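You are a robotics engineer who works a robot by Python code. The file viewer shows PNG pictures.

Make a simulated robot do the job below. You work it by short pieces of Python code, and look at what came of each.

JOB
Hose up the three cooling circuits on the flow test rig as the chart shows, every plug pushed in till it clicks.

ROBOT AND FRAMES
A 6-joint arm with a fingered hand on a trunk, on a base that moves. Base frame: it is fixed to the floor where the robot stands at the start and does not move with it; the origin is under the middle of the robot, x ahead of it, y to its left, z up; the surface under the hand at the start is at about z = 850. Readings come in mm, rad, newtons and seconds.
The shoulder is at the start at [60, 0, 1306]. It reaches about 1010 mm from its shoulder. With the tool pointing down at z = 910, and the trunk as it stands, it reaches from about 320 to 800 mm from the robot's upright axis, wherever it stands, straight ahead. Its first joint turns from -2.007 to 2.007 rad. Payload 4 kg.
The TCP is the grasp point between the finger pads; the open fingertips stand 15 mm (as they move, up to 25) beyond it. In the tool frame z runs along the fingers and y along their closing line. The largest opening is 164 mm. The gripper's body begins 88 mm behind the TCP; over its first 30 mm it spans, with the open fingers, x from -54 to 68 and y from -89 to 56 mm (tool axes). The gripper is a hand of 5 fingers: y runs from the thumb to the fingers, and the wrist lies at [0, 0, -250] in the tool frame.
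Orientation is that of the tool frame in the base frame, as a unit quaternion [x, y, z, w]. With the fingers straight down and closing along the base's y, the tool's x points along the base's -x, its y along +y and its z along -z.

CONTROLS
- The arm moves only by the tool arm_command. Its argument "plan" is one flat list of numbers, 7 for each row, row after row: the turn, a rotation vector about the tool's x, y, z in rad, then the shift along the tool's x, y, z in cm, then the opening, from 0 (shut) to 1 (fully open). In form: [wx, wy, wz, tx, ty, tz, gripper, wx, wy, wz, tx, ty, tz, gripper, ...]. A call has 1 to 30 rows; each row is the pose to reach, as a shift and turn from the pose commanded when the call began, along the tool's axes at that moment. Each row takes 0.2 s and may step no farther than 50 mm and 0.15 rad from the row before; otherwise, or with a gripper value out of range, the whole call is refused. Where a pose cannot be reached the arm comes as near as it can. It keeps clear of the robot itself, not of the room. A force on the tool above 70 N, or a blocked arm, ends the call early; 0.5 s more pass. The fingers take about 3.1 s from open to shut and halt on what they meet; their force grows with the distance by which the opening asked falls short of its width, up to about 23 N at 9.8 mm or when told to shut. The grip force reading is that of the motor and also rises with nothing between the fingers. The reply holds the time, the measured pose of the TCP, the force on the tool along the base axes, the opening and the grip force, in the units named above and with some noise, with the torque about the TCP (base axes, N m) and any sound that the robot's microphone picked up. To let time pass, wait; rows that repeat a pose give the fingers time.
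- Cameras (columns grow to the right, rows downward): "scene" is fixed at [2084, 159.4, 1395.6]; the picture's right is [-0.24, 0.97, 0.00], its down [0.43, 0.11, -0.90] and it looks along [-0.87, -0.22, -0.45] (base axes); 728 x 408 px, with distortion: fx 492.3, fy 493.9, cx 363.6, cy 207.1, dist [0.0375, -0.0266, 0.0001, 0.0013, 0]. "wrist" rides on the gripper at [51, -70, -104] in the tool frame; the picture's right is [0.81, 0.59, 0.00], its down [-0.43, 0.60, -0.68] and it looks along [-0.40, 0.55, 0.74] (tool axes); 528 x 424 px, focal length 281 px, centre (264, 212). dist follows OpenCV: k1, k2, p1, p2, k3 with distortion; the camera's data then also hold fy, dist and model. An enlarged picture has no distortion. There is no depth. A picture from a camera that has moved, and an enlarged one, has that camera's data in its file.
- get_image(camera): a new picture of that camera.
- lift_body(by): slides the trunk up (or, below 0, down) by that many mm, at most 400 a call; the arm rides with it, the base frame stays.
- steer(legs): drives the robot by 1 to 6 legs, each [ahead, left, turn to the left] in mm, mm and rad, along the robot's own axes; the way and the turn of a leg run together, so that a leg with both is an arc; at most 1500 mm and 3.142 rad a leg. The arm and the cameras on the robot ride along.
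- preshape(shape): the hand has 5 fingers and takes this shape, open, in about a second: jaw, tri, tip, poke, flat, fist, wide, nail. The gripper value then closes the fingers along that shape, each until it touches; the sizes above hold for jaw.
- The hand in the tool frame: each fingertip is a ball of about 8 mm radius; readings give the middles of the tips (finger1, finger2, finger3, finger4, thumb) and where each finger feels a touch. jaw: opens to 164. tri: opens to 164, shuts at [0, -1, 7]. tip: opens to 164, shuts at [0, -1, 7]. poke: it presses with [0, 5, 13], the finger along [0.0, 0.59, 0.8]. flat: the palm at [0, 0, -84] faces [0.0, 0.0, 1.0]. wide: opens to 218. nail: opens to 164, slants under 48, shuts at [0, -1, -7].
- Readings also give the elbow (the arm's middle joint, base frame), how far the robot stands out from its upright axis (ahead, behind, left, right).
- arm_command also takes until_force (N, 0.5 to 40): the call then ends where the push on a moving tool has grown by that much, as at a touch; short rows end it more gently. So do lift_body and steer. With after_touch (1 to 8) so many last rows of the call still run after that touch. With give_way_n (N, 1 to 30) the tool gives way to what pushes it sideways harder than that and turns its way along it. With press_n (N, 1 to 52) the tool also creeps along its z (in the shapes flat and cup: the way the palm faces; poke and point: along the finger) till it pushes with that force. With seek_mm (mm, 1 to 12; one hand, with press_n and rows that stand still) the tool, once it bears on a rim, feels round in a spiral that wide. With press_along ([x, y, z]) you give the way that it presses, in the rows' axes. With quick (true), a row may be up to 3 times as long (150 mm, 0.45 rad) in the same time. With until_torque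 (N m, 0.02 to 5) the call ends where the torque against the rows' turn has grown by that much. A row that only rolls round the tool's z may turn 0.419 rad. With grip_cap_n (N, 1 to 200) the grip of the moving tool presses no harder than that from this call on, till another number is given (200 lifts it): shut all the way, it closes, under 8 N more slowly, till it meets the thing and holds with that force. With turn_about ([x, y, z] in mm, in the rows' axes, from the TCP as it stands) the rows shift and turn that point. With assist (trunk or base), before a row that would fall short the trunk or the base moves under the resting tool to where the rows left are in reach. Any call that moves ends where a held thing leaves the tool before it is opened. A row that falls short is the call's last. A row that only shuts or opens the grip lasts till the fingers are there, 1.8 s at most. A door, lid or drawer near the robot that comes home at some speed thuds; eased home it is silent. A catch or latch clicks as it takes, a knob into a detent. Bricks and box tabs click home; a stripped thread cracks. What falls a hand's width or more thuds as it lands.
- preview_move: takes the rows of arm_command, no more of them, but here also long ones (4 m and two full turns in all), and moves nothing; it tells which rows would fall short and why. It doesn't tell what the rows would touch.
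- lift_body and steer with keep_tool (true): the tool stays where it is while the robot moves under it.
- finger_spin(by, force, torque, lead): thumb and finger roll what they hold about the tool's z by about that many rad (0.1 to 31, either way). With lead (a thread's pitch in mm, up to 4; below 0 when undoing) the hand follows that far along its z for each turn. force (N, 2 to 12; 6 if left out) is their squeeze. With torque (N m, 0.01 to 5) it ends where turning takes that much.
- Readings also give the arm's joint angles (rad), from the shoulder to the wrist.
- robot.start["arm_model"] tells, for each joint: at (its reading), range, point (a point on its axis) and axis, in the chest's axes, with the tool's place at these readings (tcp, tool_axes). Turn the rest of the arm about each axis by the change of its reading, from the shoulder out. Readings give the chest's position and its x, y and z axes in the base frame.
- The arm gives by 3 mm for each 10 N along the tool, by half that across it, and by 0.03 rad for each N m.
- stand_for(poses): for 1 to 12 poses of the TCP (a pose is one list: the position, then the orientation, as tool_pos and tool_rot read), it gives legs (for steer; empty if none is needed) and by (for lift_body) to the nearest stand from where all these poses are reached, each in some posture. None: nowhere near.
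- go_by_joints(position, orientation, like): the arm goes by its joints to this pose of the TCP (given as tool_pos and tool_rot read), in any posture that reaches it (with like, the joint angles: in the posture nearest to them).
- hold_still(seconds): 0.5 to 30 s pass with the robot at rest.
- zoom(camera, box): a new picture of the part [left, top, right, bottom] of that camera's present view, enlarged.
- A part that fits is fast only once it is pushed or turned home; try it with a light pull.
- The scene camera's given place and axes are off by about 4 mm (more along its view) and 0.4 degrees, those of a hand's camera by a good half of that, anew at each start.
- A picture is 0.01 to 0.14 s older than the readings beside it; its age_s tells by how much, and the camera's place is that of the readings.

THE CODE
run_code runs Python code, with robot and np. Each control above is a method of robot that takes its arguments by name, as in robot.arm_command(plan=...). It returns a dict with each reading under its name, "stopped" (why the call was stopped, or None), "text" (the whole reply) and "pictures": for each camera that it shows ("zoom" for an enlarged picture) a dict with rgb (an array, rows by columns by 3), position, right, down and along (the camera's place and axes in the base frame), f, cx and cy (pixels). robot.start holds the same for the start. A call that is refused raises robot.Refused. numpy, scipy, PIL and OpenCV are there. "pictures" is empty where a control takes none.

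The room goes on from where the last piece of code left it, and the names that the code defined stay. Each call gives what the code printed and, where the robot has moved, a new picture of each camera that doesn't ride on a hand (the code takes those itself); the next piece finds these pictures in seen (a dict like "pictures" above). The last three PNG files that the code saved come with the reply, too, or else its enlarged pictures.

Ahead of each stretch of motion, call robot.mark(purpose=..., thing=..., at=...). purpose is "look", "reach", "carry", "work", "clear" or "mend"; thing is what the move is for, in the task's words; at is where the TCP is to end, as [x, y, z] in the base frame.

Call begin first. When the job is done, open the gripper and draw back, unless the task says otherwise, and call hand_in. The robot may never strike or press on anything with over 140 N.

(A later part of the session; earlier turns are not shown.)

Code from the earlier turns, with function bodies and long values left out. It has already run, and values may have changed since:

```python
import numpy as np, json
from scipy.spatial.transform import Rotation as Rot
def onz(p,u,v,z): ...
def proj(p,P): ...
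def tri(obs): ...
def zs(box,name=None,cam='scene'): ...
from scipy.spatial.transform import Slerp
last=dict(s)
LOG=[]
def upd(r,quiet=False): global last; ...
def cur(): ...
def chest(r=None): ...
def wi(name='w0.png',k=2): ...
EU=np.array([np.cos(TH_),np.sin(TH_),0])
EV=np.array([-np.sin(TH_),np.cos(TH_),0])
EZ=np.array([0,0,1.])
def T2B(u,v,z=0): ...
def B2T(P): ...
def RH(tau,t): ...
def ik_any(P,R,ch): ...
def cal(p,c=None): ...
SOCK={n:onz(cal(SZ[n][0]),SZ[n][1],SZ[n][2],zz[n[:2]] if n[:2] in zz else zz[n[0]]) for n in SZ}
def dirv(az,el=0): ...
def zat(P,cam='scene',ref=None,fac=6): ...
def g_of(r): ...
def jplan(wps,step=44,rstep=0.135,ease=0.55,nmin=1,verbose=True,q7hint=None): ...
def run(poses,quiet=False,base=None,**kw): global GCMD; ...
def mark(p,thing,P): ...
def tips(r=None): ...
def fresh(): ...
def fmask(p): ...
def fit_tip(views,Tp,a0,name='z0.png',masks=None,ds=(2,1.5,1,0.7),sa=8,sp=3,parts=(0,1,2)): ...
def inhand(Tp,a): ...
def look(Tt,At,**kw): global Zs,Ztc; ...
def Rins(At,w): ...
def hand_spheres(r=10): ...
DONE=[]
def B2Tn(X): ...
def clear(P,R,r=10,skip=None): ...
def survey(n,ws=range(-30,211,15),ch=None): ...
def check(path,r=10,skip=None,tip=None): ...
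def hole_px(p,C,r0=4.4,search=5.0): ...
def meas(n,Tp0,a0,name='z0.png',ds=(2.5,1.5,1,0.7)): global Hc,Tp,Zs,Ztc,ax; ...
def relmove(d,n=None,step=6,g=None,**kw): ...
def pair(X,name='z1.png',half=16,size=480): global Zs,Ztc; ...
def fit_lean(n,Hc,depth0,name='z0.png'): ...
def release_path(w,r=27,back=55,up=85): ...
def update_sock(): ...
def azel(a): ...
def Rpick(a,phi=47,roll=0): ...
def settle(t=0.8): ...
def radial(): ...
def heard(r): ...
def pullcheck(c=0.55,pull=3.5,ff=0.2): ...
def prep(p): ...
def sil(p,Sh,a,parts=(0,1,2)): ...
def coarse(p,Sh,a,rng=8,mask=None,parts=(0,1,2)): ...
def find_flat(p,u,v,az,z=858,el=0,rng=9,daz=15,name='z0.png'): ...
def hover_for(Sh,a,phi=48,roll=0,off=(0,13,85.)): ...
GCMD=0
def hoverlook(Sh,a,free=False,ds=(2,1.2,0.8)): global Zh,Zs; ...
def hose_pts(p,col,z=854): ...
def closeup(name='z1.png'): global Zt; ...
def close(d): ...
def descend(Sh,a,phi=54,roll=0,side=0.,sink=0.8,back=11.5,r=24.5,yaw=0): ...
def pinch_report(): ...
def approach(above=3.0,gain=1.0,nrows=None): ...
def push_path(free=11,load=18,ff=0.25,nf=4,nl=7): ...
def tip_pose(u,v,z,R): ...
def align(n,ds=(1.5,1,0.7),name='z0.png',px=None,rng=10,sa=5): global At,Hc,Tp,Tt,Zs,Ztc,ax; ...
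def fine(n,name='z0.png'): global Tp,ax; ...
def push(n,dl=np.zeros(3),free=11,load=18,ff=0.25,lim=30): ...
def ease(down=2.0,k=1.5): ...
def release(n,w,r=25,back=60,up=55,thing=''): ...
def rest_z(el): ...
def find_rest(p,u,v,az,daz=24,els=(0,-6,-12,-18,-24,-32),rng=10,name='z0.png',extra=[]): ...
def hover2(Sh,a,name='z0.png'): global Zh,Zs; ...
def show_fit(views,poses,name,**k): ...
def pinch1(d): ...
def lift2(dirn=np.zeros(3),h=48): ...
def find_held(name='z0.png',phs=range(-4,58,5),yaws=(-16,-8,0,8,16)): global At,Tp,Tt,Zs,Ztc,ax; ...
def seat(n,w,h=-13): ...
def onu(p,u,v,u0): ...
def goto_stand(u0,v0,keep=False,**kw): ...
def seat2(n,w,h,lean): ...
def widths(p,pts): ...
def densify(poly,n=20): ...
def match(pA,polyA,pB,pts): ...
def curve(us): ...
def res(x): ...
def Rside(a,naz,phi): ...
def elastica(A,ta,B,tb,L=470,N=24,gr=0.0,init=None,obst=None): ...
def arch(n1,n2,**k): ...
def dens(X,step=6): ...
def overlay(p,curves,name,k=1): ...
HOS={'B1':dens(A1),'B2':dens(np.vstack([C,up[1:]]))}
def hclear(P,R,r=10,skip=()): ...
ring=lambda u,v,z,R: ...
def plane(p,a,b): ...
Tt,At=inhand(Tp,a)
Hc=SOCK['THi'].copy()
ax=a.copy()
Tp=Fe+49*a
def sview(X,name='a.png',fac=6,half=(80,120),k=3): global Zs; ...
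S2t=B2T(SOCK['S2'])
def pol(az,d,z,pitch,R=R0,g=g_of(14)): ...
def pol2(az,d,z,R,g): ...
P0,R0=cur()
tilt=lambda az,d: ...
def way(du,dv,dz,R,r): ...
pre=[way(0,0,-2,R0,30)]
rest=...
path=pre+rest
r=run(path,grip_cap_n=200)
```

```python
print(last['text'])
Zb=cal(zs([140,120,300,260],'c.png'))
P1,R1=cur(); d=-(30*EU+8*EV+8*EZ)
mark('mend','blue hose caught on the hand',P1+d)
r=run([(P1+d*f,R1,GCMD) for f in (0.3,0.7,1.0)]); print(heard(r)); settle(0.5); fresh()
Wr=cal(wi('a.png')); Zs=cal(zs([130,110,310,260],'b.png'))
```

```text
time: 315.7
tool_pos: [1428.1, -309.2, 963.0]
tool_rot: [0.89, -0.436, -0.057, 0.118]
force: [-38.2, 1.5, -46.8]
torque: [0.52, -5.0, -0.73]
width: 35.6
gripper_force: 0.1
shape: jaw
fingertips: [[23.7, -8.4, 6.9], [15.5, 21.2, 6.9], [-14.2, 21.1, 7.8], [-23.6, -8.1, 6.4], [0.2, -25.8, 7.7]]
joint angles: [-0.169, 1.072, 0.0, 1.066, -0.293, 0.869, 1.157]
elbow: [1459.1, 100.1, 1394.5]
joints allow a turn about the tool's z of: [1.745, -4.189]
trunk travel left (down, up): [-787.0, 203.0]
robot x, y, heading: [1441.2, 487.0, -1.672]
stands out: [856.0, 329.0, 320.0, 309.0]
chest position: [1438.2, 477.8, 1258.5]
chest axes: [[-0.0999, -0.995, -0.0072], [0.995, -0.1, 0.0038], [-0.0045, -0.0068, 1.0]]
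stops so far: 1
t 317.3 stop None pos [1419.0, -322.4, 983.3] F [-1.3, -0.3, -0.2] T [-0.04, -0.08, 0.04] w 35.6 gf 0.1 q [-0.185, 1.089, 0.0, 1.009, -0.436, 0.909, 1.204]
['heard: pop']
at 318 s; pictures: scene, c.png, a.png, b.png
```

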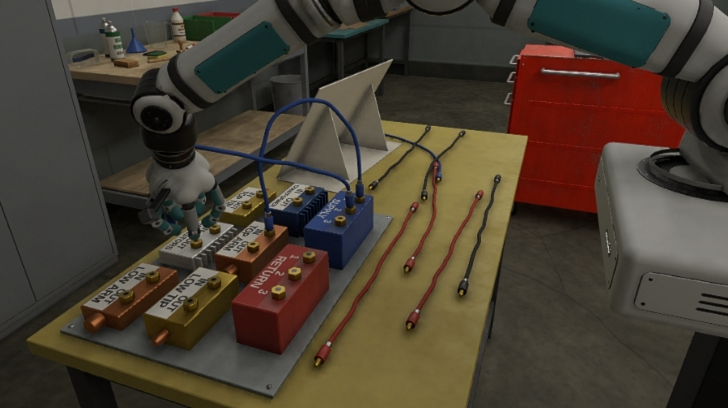

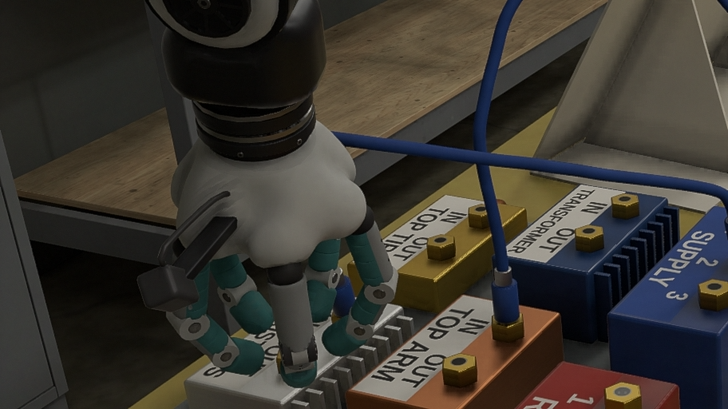

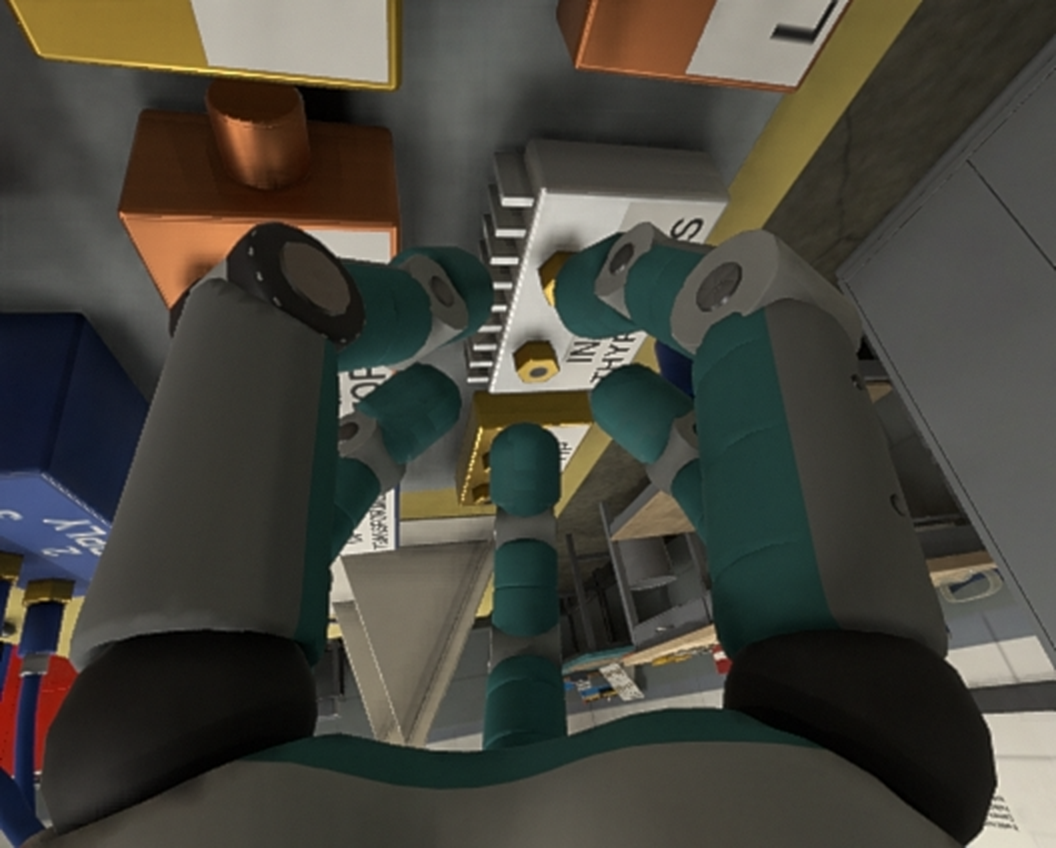

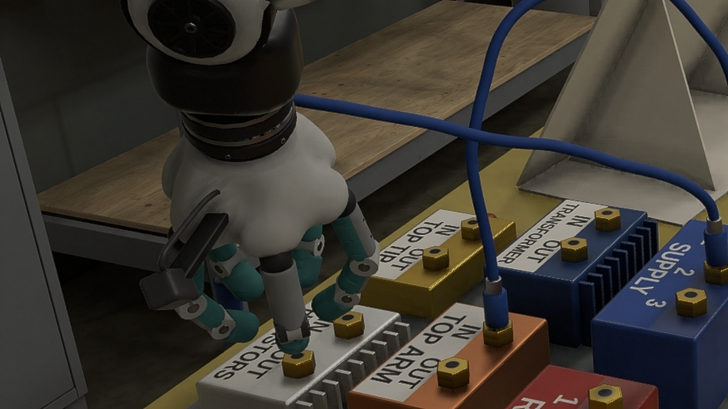

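```python
DONE.remove('THi')
Zw=cal(zs([290,130,400,218],'a.png','wrist')); Zs=cal(zs([130,170,251,238],'b.png'))
Z2=cal(zs([255,165,376,233],'c.png')); print(B2T(cur()[0]),azel(cur()[1].apply([0,0,-1])),azel(cur()[1].apply([0,-1,0])))
```

```text
[ 309.45 -180.95  982.34] (np.float64(37.14355358262654), np.float64(68.07831553133383)) (np.float64(46.53870597058939), np.float64(-21.65499873256863))
at 318 s; pictures: a.png, b.png, c.png
```

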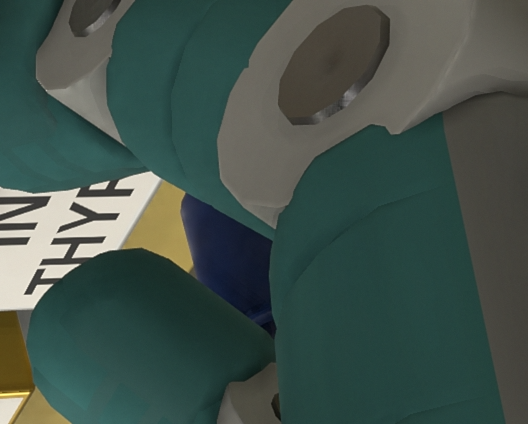

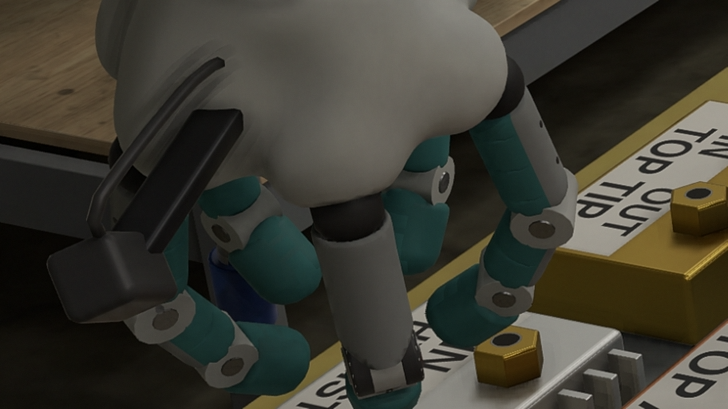

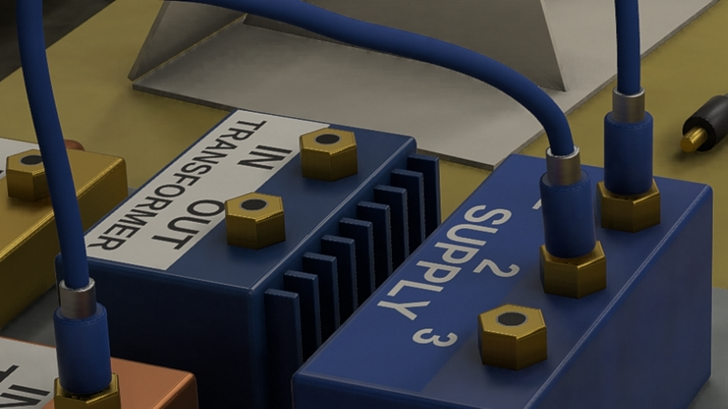

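```python
X,e=tri([(Zs,243,288),(Zw,240,245)]); print(B2T(X),e); P,R=cur(); print(R.inv().apply(X-P))
Zs2=cal(zs([120,100,300,260],'b.png')); print(Zs2['rgb'].shape)
for l in LOG[-8:]: print(l['time'],l['force'],l['tool_pos'])
print(robot.start['text'][:3000])
```

```text
[ 310.48 -225.36  974.92] [1.2466475850065566, 1.2466475850065928]
[32.36 26.56 16.58]
(409, 728, 3)
294.8 [0.1, 1.1, -0.6] [1311.6, -347.7, 986.4]
300.6 [0.1, 0.3, -1.2] [1307.4, -349.0, 966.0]
302.9 [-0.5, 0.4, -0.2] [1307.2, -347.6, 965.4]
305.5 [0.3, 1.2, 19.6] [1307.1, -349.0, 945.3]
309.4 [-1.1, 0.9, 2.7] [1306.8, -348.5, 949.9]
312.7 [-0.2, 0.1, -4.3] [1307.6, -347.5, 951.4]
315.7 [-38.2, 1.5, -46.8] [1428.1, -309.2, 963.0]
317.3 [-1.3, -0.3, -0.2] [1419.0, -322.4, 983.3]
time: 0.0
tool_pos: [412.2, -278.9, 1062.0]
tool_rot: [-0.001, 1.0, 0.0, -0.001]
force: [0.4, 0.1, 0.1]
torque: [-0.02, -0.03, -0.02]
width: 164.0
gripper_force: 0.0
shape: jaw
fingertips: [[85.2, -28.6, 6.6], [52.2, 73.7, 7.3], [-53.5, 73.1, 7.0], [-84.8, -27.4, 6.9], [0.4, -90.1, 6.9]]
joint angles: [0.672, 0.41, 0.0, 2.094, 0.0, 0.637, -2.243]
elbow: [198.5, -109.8, 1612.9]
trunk travel left (down, up): [-834.0, 156.0]
robot x, y, heading: [-5.2, 1.8, 0.004]
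stands out: [508.0, 308.0, 308.0, 378.0]
chest position: [1.3, 0.1, 1306.4]
chest axes: [[1.0, 0.0, -0.001], [0.0, 1.0, 0.0002], [0.001, -0.0002, 1.0]]
at 318 s; pictures: b.png
```

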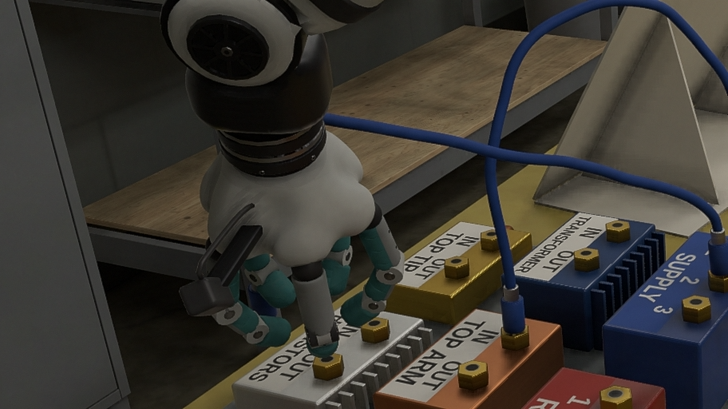

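```python
P0,R0=cur(); S2b=SOCK['S2']; Xp=R0.inv().apply(X-P0)
def corot(da,dz,dr):
    Rz=Rot.from_rotvec(EZ*np.radians(da)); v=Rz.apply(P0-S2b); e=np.r_[v[:2],0]/np.linalg.norm(v[:2])
    return S2b+v+dz*EZ+dr*e,Rz*R0,GCMD
wps=[corot(12,20,-12),corot(35,32,-18),corot(60,28,-15),corot(78,-15,0),corot(82,-78,22)]
path=jplan(wps,step=30); check(path); print([hclear(P,R,26,('B2',))['B1'] for P,R,g in path[::3]])
for P,R,g in wps: print(B2T(P).round(),B2T(P+R.apply(Xp)).round(),np.round(azel(R.apply([0,0,-1]))))
```

```text
rows 19 joint margins [ 1.65  0.64 -0.    2.26  0.52  1.81] q end [-0.25  0.55  0.    2.57 -0.28 -0.36 -0.13]
min clearance (29, 'table') at row 19 of 19
[(87, 207), (102, 236), (144, 283), (192, 329), (242, 373), (284, 384), (300, 399)]
[ 341. -126. 1002.] [ 351. -170.  995.] [49. 68.]
[ 380.  -19. 1014.] [ 407.  -55. 1007.] [72. 68.]
[ 382.  104. 1010.] [ 421.   83. 1003.] [97. 68.]
[361. 195. 967.] [404. 187. 960.] [115.  68.]
[367. 225. 904.] [411. 220. 897.] [119.  68.]
at 318 s; pictures: none, as the robot has not moved
```

```python
rim=np.array([0,55,-105.]); print(B2T(P0+R0.apply(rim)),np.linalg.norm((P0+R0.apply(rim)-S2b)[:2]))
def rimpose(az,d,z,w,t):
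    R=RH(w,t); return T2B(S2t[0]+d*np.cos(np.radians(az)),S2t[1]+d*np.sin(np.radians(az)),z)-R.apply(rim),R,GCMD
print(np.degrees((RH(46,-22).inv()*R0).as_rotvec()))
wps=[corot(12,20,-12),corot(35,32,-18),corot(58,26,-12),rimpose(27,325,1075,118,-5),rimpose(29,340,1020,120,22),rimpose(29,345,985,120,48)]
path=jplan(wps,step=30); check(path)
for P,R,g in wps: print(B2T(P).round(),B2T(P+R.apply(rim)).round(),np.round(azel(R.apply([0,0,-1]))))
```

```text
[ 305.54 -194.39 1100.04] 308.6658219730113
[ 0.33 -3.29 -0.51]
rows 24 joint margins [1.54 0.65 0.13 2.32 0.2  1.81] q end [-0.41  0.77  0.    1.99 -0.09  1.21 -0.04]
min clearance (43, 'R3*') at row 8 of 24
[ 341. -126. 1002.] [ 340. -140. 1120.] [49. 68.]
[ 380.  -19. 1014.] [ 385.  -32. 1132.] [72. 68.]
[ 387.   95. 1008.] [ 396.   85. 1126.] [95. 68.]
[371. 226. 966.] [ 393.  186. 1075.] [118.  85.]
[355. 282. 943.] [ 400.  203. 1020.] [300.  68.]
[347. 305. 956.] [405. 206. 985.] [300.  42.]
at 318 s; pictures: none, as the robot has not moved
```

```python
mark('mend','blue hose, let it down on the table',wps[-1][0])
r=run(path); print(heard(r)); settle(1.0); fresh()
Wr=cal(wi('a.png')); Zs=cal(zs([200,111,728,408],'b.png'))
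```

```text
t 324.0 stop None pos [1504.3, 158.2, 957.1] F [0.5, 0.0, 0.4] T [0.0, 0.01, -0.01] w 35.6 gf 0.0 q [-0.412, 0.764, 0.0, 1.997, -0.082, 1.211, -0.04]
[]
at 324 s; pictures: scene, a.png, b.png
```

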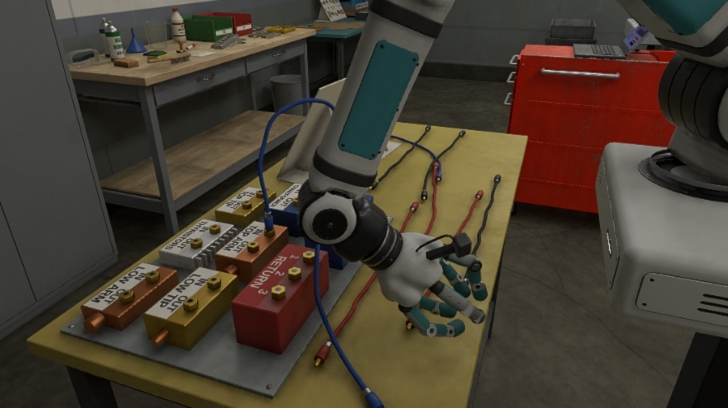

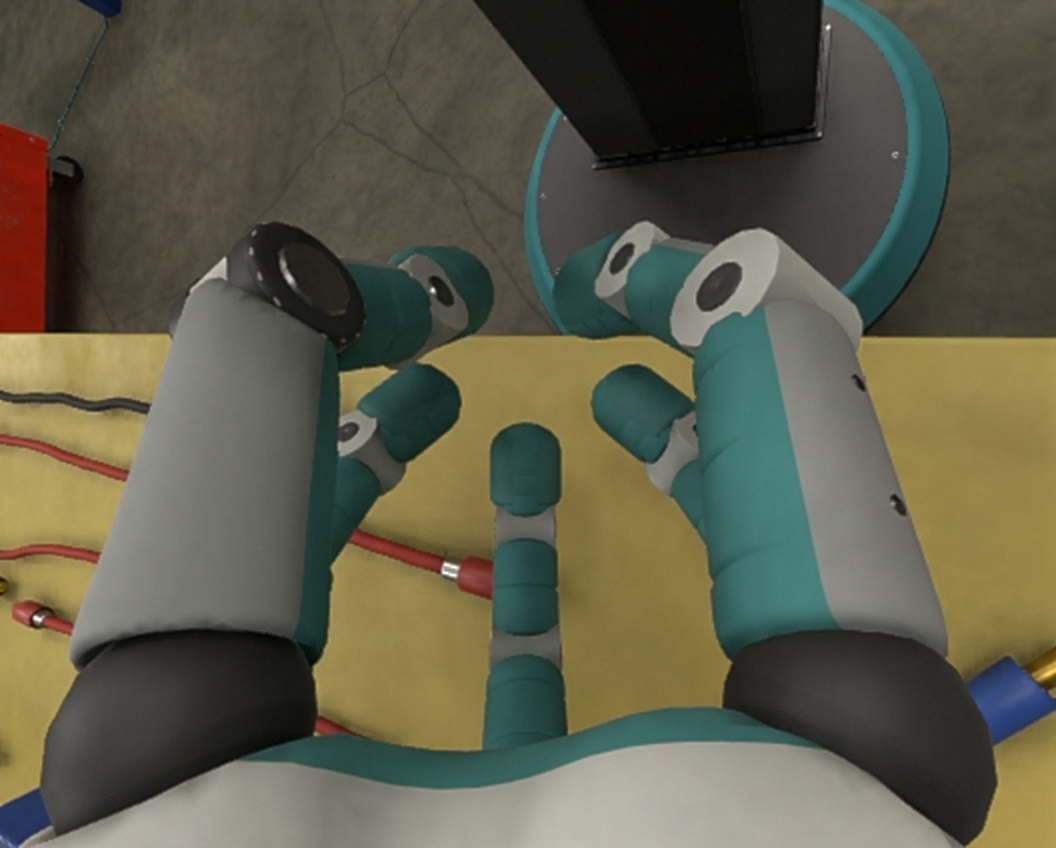

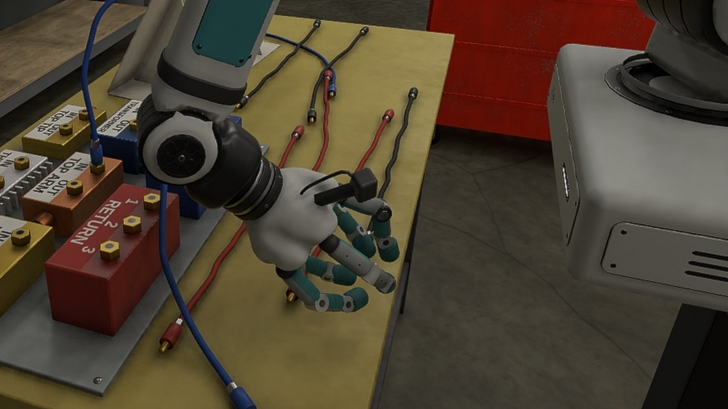

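```python
Zs=cal(zs([313,340,434,408],'b.png')); print(Zs['rgb'].shape)
p=Zs; im=p['rgb'].astype(float); m=(im[...,2]>1.35*im[...,1])&(im[...,2]>1.6*im[...,0])&(im[...,2]>35)
for y in (20,100,200,280,310,360,400): 
    xs=np.nonzero(m[y])[0]
    if len(xs): print(y,xs.min(),xs.max(),B2T(onz(p,xs.mean(),y,860)).round())
```

```text
(409, 728, 3)
20 122 152 [386. 125. 860.]
100 167 197 [408. 147. 860.]
200 232 264 [433. 174. 860.]
280 288 321 [452. 196. 860.]
310 349 359 [456. 209. 860.]
360 327 402 [469. 216. 860.]
400 352 427 [478. 225. 860.]
at 324 s; pictures: b.png
```

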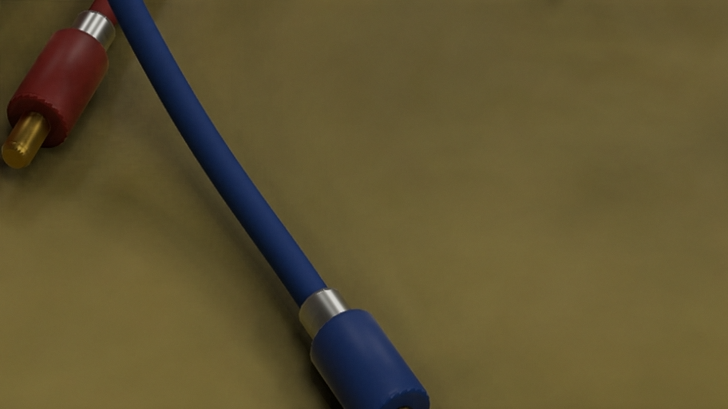

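```python
t=B2T(onz(Zs,370,366,859)); Sh,a=find_rest(Zs,t[0],t[1],45,daz=15,els=(0,-6,-12),name='z0.png'); print(B2T(Sh),azel(a))
Sh=onz(Zs,*proj(Zs,Sh),859); a=dirv(azel(a)[0],-3)
Ph,Rp=hover_for(Sh,a,50,off=(0,13,80)); P0,R0=cur(); sl=Slerp([0,1],Rot.concatenate([R0,Rp]))
HOS['B2']=dens(elastica(SOCK['S2']+36*EZ,EZ,Sh-10*a,-a,L=490,gr=0.002))
wps=[((P0+Ph)/2+45*EZ,sl(0.65),g_of(36)),(Ph,Rp,g_of(42))]
path=jplan(wps); check(path); print([hclear(P,R,36) for P,R,g in path[::3]])
overlay(cal(zs([200,111,728,408],None)),[(HOS['B2'][::3],(255,255,0))],'b.png')
```

```text
rest fits [(1.75, [463.6, 208.6, 48.5, 4.8, 0.1]), (1.75, [463.5, 208.4, 48.7, 4.4, 0.1]), (1.74, [463.7, 208.7, 47.5, 7.1, 0.1])]
[463.61 208.56 858.13] (np.float64(48.5017267321933), np.float64(4.811451721363788))
rows 12 joint margins [1.56 1.   0.58 2.27 0.2  2.57] q end [-0.17  0.82  0.    1.85  0.59  1.    0.43]
min clearance (35, 'R') at row 12 of 12
[{'B1': (285, 412), 'B2': (100, 222)}, {'B1': (237, 388), 'B2': (105, 231)}, {'B1': (195, 360), 'B2': (101, 234)}, {'B1': (171, 338), 'B2': (66, 211)}]
at 324 s; pictures: z0.png, b.png
```

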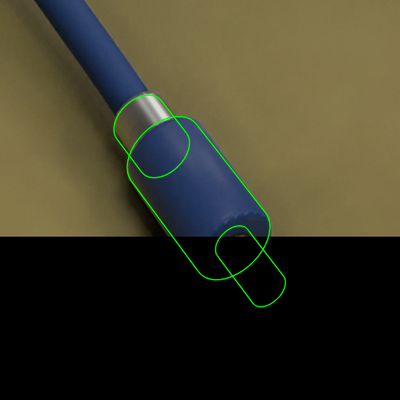

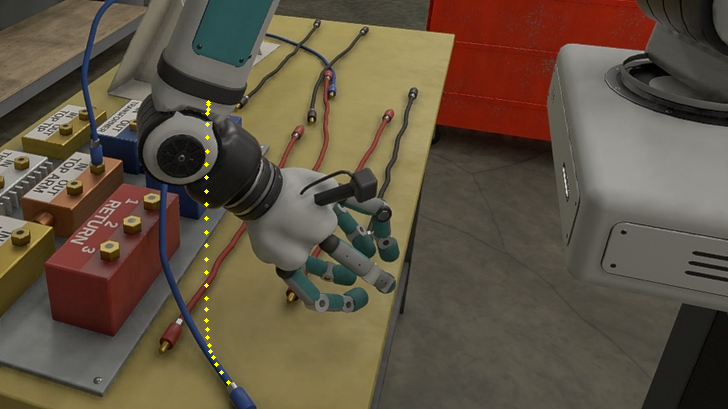

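```python
mark('reach','blue plug',Ph)
r=run(path); print(heard(r)); settle(0.8); fresh()
Wr=cal(wi('a.png')); Zh=zat(Sh+10*a,'wrist',Wr,fac=3.2); Zs=zat(Sh)
t=B2T(Sh+13*a); S1_,a1=find_rest(Zh,t[0],t[1],azel(a)[0],daz=18,els=(0,-6,-12),name=None); print(B2T(S1_),azel(a1))
x=find_flat(Zh,*B2T(S1_)[:2],azel(a1)[0],rng=5,daz=6,name=None); Sh,a=T2B(x[0],x[1],858),dirv(x[2]); show_fit([Zh,Zs],[(Sh,a)]*2,'z0.png')
```

```text
t 326.8 stop None pos [1584.8, 27.1, 928.3] F [-0.1, -0.3, 0.1] T [0.0, 0.02, 0.03] w 66.0 gf 0.0 q [-0.168, 0.82, 0.0, 1.852, 0.592, 1.004, 0.431]
[]
rest fits [(2.28, [462.7, 203.4, 51.5, -10.1, 5.6]), (2.26, [462.4, 203.1, 50.8, -8.9, 6.1]), (2.01, [461.9, 201.3, 50.6, -7.2, 9.7])]
[462.69 203.41 868.  ] (np.float64(51.53755926658578), np.float64(-10.087548937539744))
plug shoulder u,v,az,z,el [461.82 206.34  48.97 858.     0.  ] res 0.35 [155]
at 327 s; pictures: scene, a.png, z0.png
```

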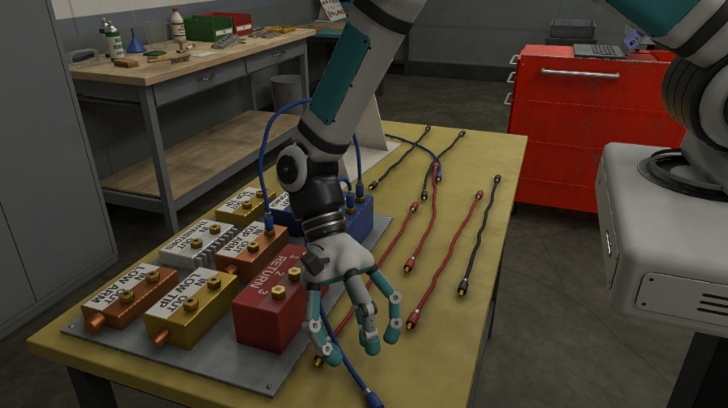

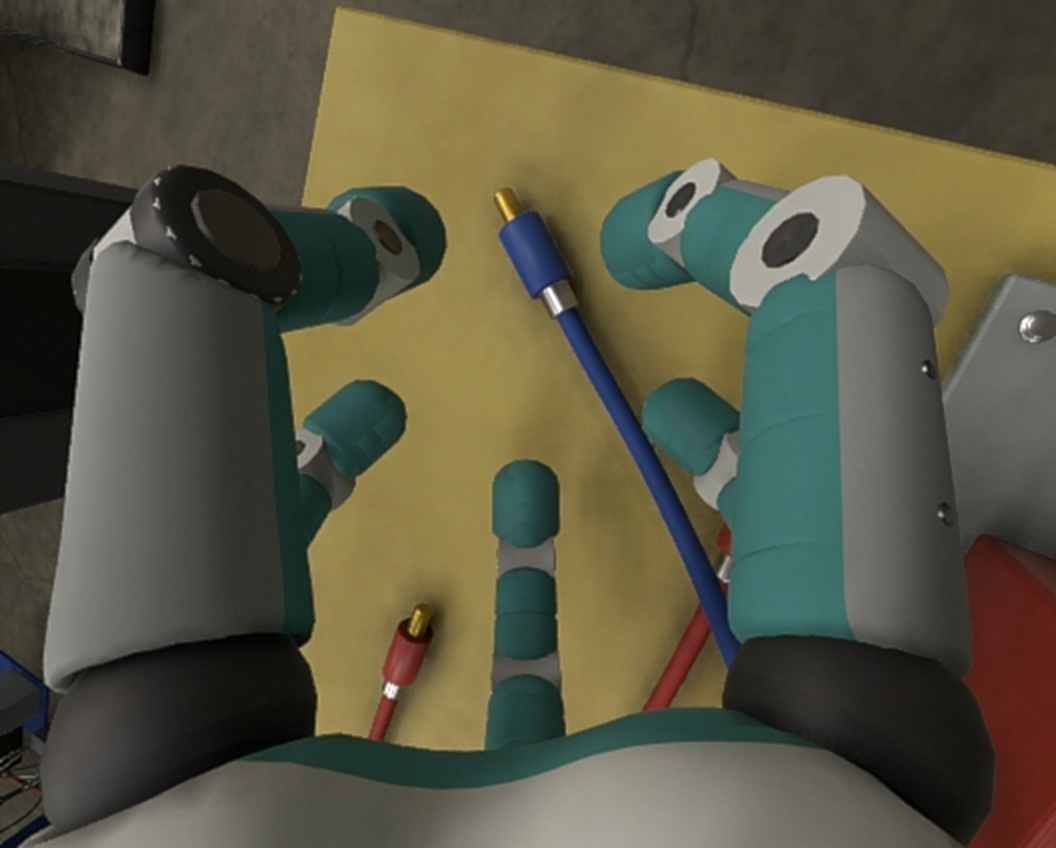

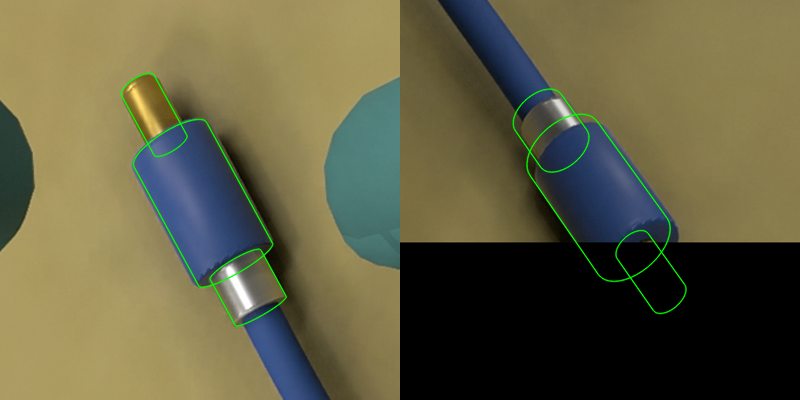

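```python
path,nn=descend(Sh,a,phi=54,sink=0.5,back=11.5); check(path)
mark('reach','blue plug',path[-1][0])
r=run(path); print(r['fingertips'],r.get('touch')); fresh(); tp=tips(); print([B2T(x).round(1) for x in tp[1:3]],B2T(Sh-11.5*a)); closeup('z1.png')
m=(tp[1]+tp[2])/2-(Sh-11.5*a); print('ahead',m@a,'side',m@np.cross(nn,a),'down',m@nn)
```

```text
min clearance (-2, 'table') at row 7 of 7
t 328.6 stop None pos [1609.9, 51.6, 875.3] F [-0.3, -0.2, 0.3] T [-0.01, -0.01, 0.02] w 35.1 gf 0.1 q [-0.236, 0.908, 0.0, 1.881, 0.675, 0.871, 0.37]
[[23.4, -7.6, 6.0], [13.7, 19.3, 5.8], [-13.4, 20.8, 7.2], [-23.0, -8.4, 6.3], [0.0, -24.7, 5.6]] [None, None, [-14.0, 28.3, 11.8], None, None]
[array([464.9, 190.2, 859. ]), array([444.2, 207.6, 856.9])] [454.27 197.67 858.  ]
ahead 1.0918128350224987 side -0.6047033985093231 down 0.0567537479062139
at 329 s; pictures: scene, z1.png
```

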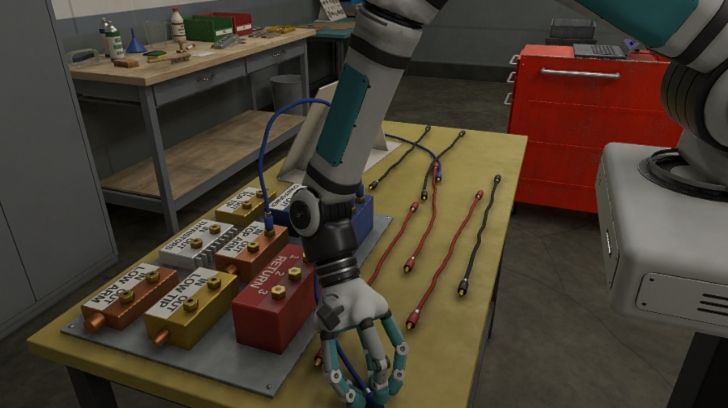

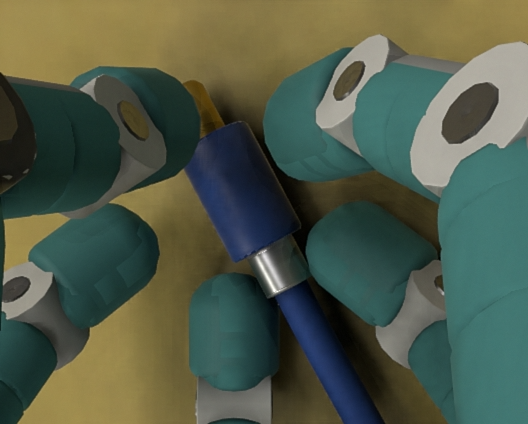

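```python
r=pinch1(nn*2.7-a*2.0); fresh(); closeup('a.png')
f=np.array(r['fingertips']); sp=np.linalg.norm(f[1]-f[2]); print('spacing',sp)
if sp>21.5:
    mark('carry','blue plug to THYRISTORS IN',SOCK['THi']+60*EZ)
    r=lift2(-a*0.5); settle(0.5); find_held()
```

```text
t 329.6 stop None pos [1608.9, 50.0, 871.5] F [-0.4, 0.2, 0.5] T [0.01, 0.01, 0.02] w 30.7 gf 3.2 q [-0.23, 0.918, 0.0, 1.873, 0.674, 0.871, 0.367]
[[17.8, -5.9, 5.2], [12.0, 15.6, 4.5], [-12.4, 15.4, 4.5], [-18.5, -6.1, 4.0], [0.8, -21.0, 4.4]] None
spacing 24.400819658363936
t 332.1 stop None pos [1592.0, 33.6, 919.3] F [-0.2, 0.5, -0.6] T [-0.01, 0.0, 0.01] w 0.1 gf 0.1 q [-0.194, 0.819, 0.0, 1.878, 0.606, 0.955, 0.424]
[[9.0, -1.4, 10.7], [12.5, 12.1, 7.6], [-7.8, 9.4, 11.5], [-11.1, -2.1, 11.2], [-0.9, -9.0, 9.1]] None
coarse 6 0 2.75 e 0.7
tip [464.58 210.71 857.85] axis(uvz) [ 0.33  0.48 -0.81] res 0.23 [138, 18] | tool: shoulder [ 1.33 11.46 27.53] axis [-0.07  0.01  1.  ] phi -0.3
spacing 20.8 behind shoulder 18.0 axis outside pinch by 0.6 side 0.2
at 333 s; pictures: scene, a.png, z0.png
```

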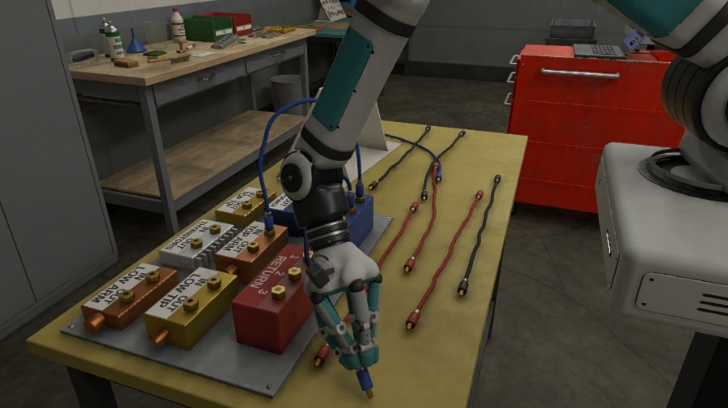

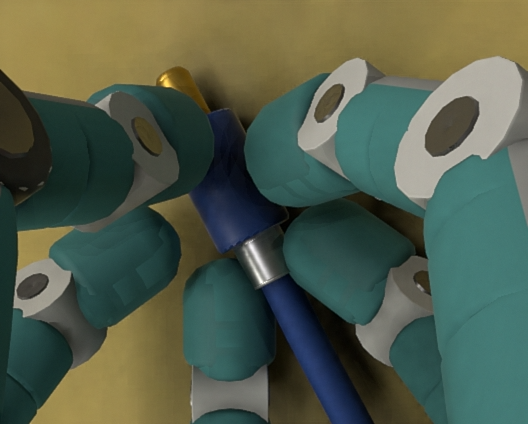

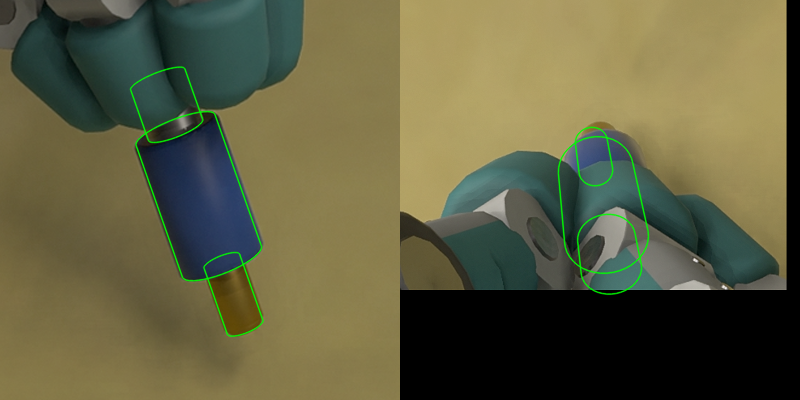

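```python
upd(robot.hold_still(seconds=0.5)) if False else None
def Rw(w,at=None):
    """plug straight down, thumb toward azimuth w"""
    a_=(At if at is None else at); a_=a_/np.linalg.norm(a_); h=np.array([0,-1.,0]); h=h-(h@a_)*a_; h/=np.linalg.norm(h); H=dirv(w)
    return Rot.from_matrix(np.c_[-EZ,H,np.cross(-EZ,H)]@np.c_[a_,h,np.cross(a_,h)].T)
def lean(az,d): return Rot.from_rotvec(np.cross(EZ,dirv(az))*np.radians(d))
print(B2T(chest()[0]))
for w in (-60,-40,-20,0,20,45):
    print(w,[(ln,[float(round(ik_any(SOCK['THi']+h*EZ-(lean(88,ln)*Rw(w)).apply(Tt),lean(88,ln)*Rw(w),chest())[1],2)) for h in (25,-30)]) for ln in (0,2,4,6,8)])
```

```text
[ 256.53  622.06 1258.7 ]
-60 [(0, [-9.0, -9.0]), (2, [-9.0, -9.0]), (4, [-9.0, -9.0]), (6, [0.21, 0.17]), (8, [0.34, 0.38])]
-40 [(0, [-9.0, -9.0]), (2, [-9.0, -9.0]), (4, [0.12, -9.0]), (6, [0.29, 0.34]), (8, [0.4, 0.45])]
-20 [(0, [-9.0, -9.0]), (2, [-9.0, -9.0]), (4, [0.23, 0.26]), (6, [0.34, 0.39]), (8, [0.44, 0.49])]
0 [(0, [-9.0, -9.0]), (2, [-9.0, -9.0]), (4, [0.26, 0.31]), (6, [0.37, 0.42]), (8, [0.46, 0.51])]
20 [(0, [-9.0, -9.0]), (2, [0.11, -9.0]), (4, [0.27, 0.31]), (6, [0.37, 0.42]), (8, [0.45, 0.51])]
45 [(0, [-9.0, -9.0]), (2, [-9.0, -9.0]), (4, [0.23, 0.27]), (6, [0.33, 0.39]), (8, [0.42, 0.48])]
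at 333 s; pictures: none, as the robot has not moved
```

```python
Ri=lean(88,5)*Rw(-25); t=B2T(SOCK['THi']); P0,R0=cur(); sl=Slerp([0,1],Rot.concatenate([R0,Ri]))
wps=[tip_pose(445,185,915,sl(0.08)),tip_pose(420,90,985,sl(0.35)),tip_pose(375,-60,985,sl(0.7)),tip_pose(285,-180,950,sl(0.97)),tip_pose(t[0]+2,t[1]+1,t[2]+22,Ri)]
path=jplan(wps,step=36); check(path); print([hclear(P,R,10,('B2',))['B1'] for P,R,g in path[::2]])
r=run(path); print(heard(r),r['fingertips']); settle(1.0); fresh()
Wr=cal(wi('a.png')); Zs=cal(zs([110,60,430,290],'b.png'))
```

```text
rows 19 joint margins [1.77 0.87 0.52 2.27 0.29 0.97] q end [ 0.06  1.31  0.    0.55 -0.02  1.12  1.96]
min clearance (53, 'R') at row 1 of 19
[(178, 340), (165, 316), (167, 286), (174, 260), (140, 231), (113, 214), (85, 192), (64, 181), (54, 171), (55, 165)]
t 340.1 stop None pos [1313.7, -351.8, 987.5] F [-0.7, -0.6, -0.3] T [0.0, -0.01, 0.01] w 0.1 gf 8.1 q [0.054, 1.274, 0.0, 0.609, -0.024, 1.1, 1.965]
[] [[7.2, 0.2, 9.9], [12.2, 8.0, 7.8], [-3.9, 9.1, 11.8], [-7.7, -0.6, 10.6], [0.1, -6.8, 9.3]]
at 342 s; pictures: scene, a.png, b.png
```

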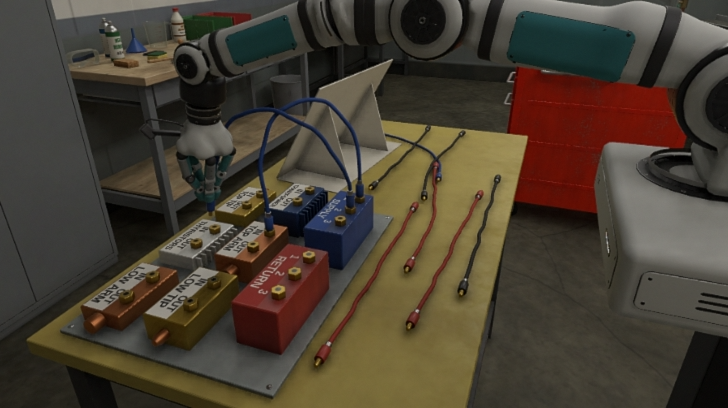

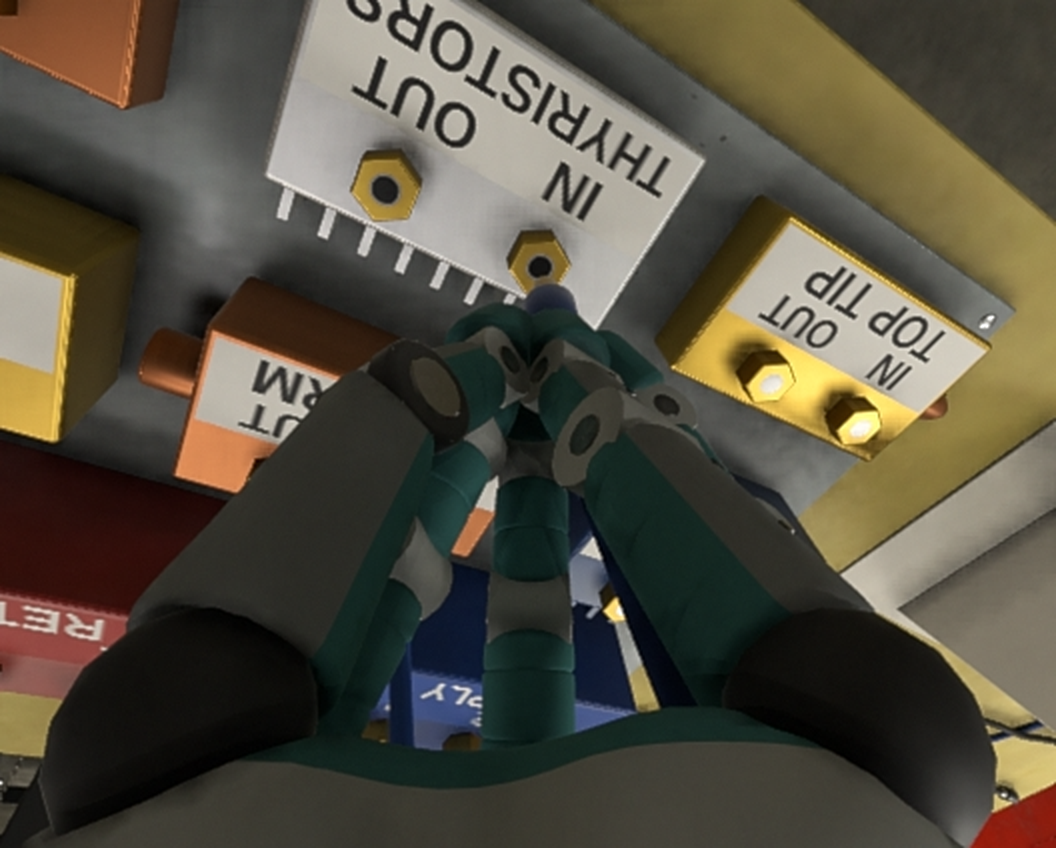

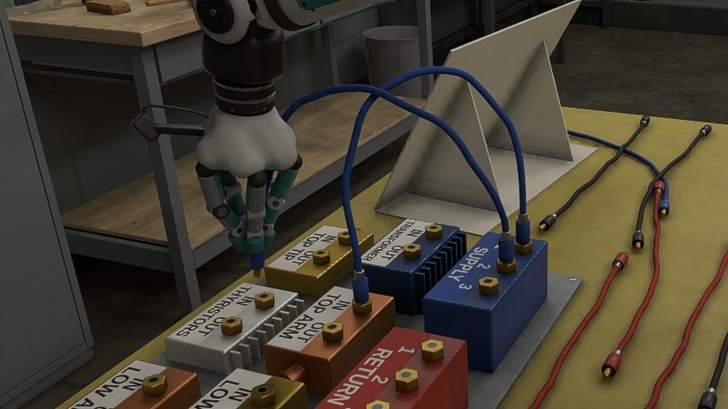

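```python
d=align('THi'); print(azel(ax))
```

```text
coarse 3.13 (4, 4) 0.46
tip [ 198.26 -229.55  925.17] axis(uvz) [ 0.06 -0.15 -0.99] res 0.1 [93, 34] | tool: shoulder [ 4.97 10.53 24.78] axis [-0.05 -0.08  1.  ] phi 4.9
spacing 16.6 behind shoulder 14.7 axis outside pinch by 3.2 side 1.5
hole [ 195.04 -226.65  898.28] vs map [1.28 0.73 0.78] e 0.26 r,score [(5.26, 0.36), (5.18, 0.42)] | hole-tip [ -3.22   2.9  -26.89] tilt 9.2
(np.float64(293.9784104657507), np.float64(-80.82760833865339))
at 345 s; pictures: z0.png
```

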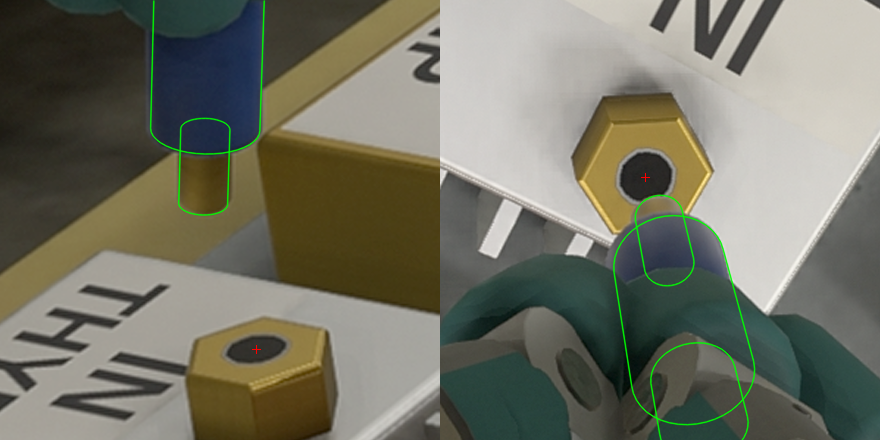

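```python
for w in (-25,-10,0,10,20,30):
    print(w,[(ln,[float(round(ik_any(Hc+h*EZ-(lean(88,ln)*Rw(w)).apply(Tt),lean(88,ln)*Rw(w),chest())[1],2)) for h in (3,-30)]) for ln in (0,1,2,3,4,5,6)])
```

```text
-25 [(0, [-9.0, -9.0]), (1, [-9.0, -9.0]), (2, [-9.0, -9.0]), (3, [-9.0, -9.0]), (4, [-9.0, -9.0]), (5, [-9.0, -9.0]), (6, [0.21, 0.21])]
-10 [(0, [-9.0, -9.0]), (1, [-9.0, -9.0]), (2, [-9.0, -9.0]), (3, [-9.0, -9.0]), (4, [0.19, 0.16]), (5, [0.26, 0.28]), (6, [0.32, 0.34])]
0 [(0, [-9.0, -9.0]), (1, [-9.0, -9.0]), (2, [-9.0, -9.0]), (3, [0.19, 0.19]), (4, [0.26, 0.28]), (5, [0.32, 0.35]), (6, [0.37, 0.4])]
10 [(0, [-9.0, -9.0]), (1, [-9.0, -9.0]), (2, [0.19, 0.18]), (3, [0.26, 0.28]), (4, [0.32, 0.34]), (5, [0.37, 0.4]), (6, [0.41, 0.44])]
20 [(0, [-9.0, -9.0]), (1, [0.17, 0.14]), (2, [0.25, 0.27]), (3, [0.31, 0.33]), (4, [0.36, 0.39]), (5, [0.41, 0.43]), (6, [0.45, 0.48])]
30 [(0, [0.13, -9.0]), (1, [0.23, 0.24]), (2, [0.29, 0.31]), (3, [0.34, 0.37]), (4, [0.39, 0.42]), (5, [0.43, 0.46]), (6, [0.48, 0.51])]
at 345 s; pictures: none, as the robot has not moved
```

```python
Ri=lean(88,3.3)*Rw(0); P0,R0=cur(); sl=Slerp([0,1],Rot.concatenate([R0,Ri])); tg=Hc+11*EZ
path=[]
for f in (0.15,0.42,0.7,0.92,1.0):
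    R=sl(f); path.append((Tp+(tg-Tp)*f-R.apply(Tt),R,GCMD))
r=run(path); print(r['fingertips']); settle(0.8); d=align('THi'); print(azel(ax))
```

```text
t 348.0 stop None pos [1313.9, -349.1, 973.0] F [0.3, -0.3, 0.1] T [0.0, 0.0, -0.02] w 0.1 gf 7.3 q [0.037, 1.384, 0.0, 0.44, -0.084, 1.208, 1.559]
[[7.2, 0.2, 9.9], [12.2, 8.0, 7.8], [-3.9, 9.1, 11.8], [-7.7, -0.6, 10.6], [0.1, -6.8, 9.3]]
coarse 3.29 (0, -4) 0.28
tip [ 193.95 -228.71  908.92] axis(uvz) [-0.04 -0.08 -1.  ] res 0.2 [83, 37] | tool: shoulder [ 4.39  8.36 25.28] axis [-0.03 -0.05  1.  ] phi 2.7
spacing 16.6 behind shoulder 15.5 axis outside pinch by 0.5 side 0.7
hole [ 193.25 -227.43  897.5 ] vs map [-0.52 -0.05 -0.  ] e 0.33 r,score [(5.26, 0.35), (5.11, 0.38)] | hole-tip [ -0.71   1.28 -11.42] tilt 4.8
(np.float64(244.62461926180114), np.float64(-85.16836517169152))
at 350 s; pictures: scene, z0.png
```

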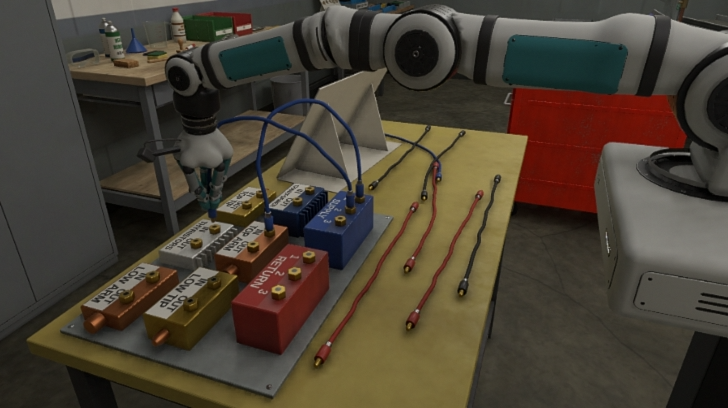

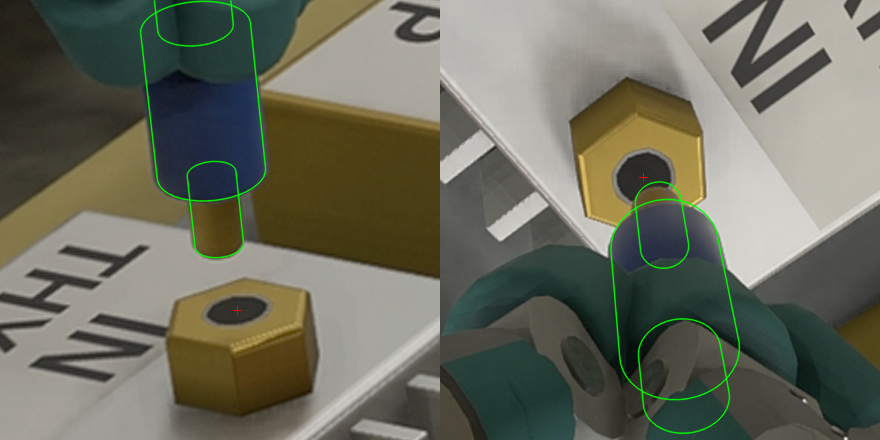

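```python
axs=ax.copy(); ax=ax-(ax@EV)*EV*0.9; ax/=np.linalg.norm(ax)
pa=approach(3.0,1.0); P,R,_=pa[-1]; print([round(ik_any(P-EZ*h,R,chest())[1],2) for h in (0,15,33)])
r=run(pa); settle(0.6); pair(Hc+5*EZ); dl=fine('THi')
```

```text
[np.float64(0.14), -9, -9]
t 353.0 stop None pos [1309.8, -347.2, 965.5] F [0.4, 0.5, -0.4] T [-0.01, 0.01, 0.02] w 0.1 gf 8.0 q [0.052, 1.407, 0.0, 0.412, -0.044, 1.218, 1.532]
tip [ 192.15 -227.1   900.46] axis(uvz) [ 0.02 -0.05 -1.  ] res 0.18 [79, 22] | tool: shoulder [ 4.16  9.99 26.31] axis [-0.05 -0.06  1.  ] phi 3.6
hole-tip [ 1.09 -0.33 -2.96]
at 355 s; pictures: scene, z1.png, z0.png
```

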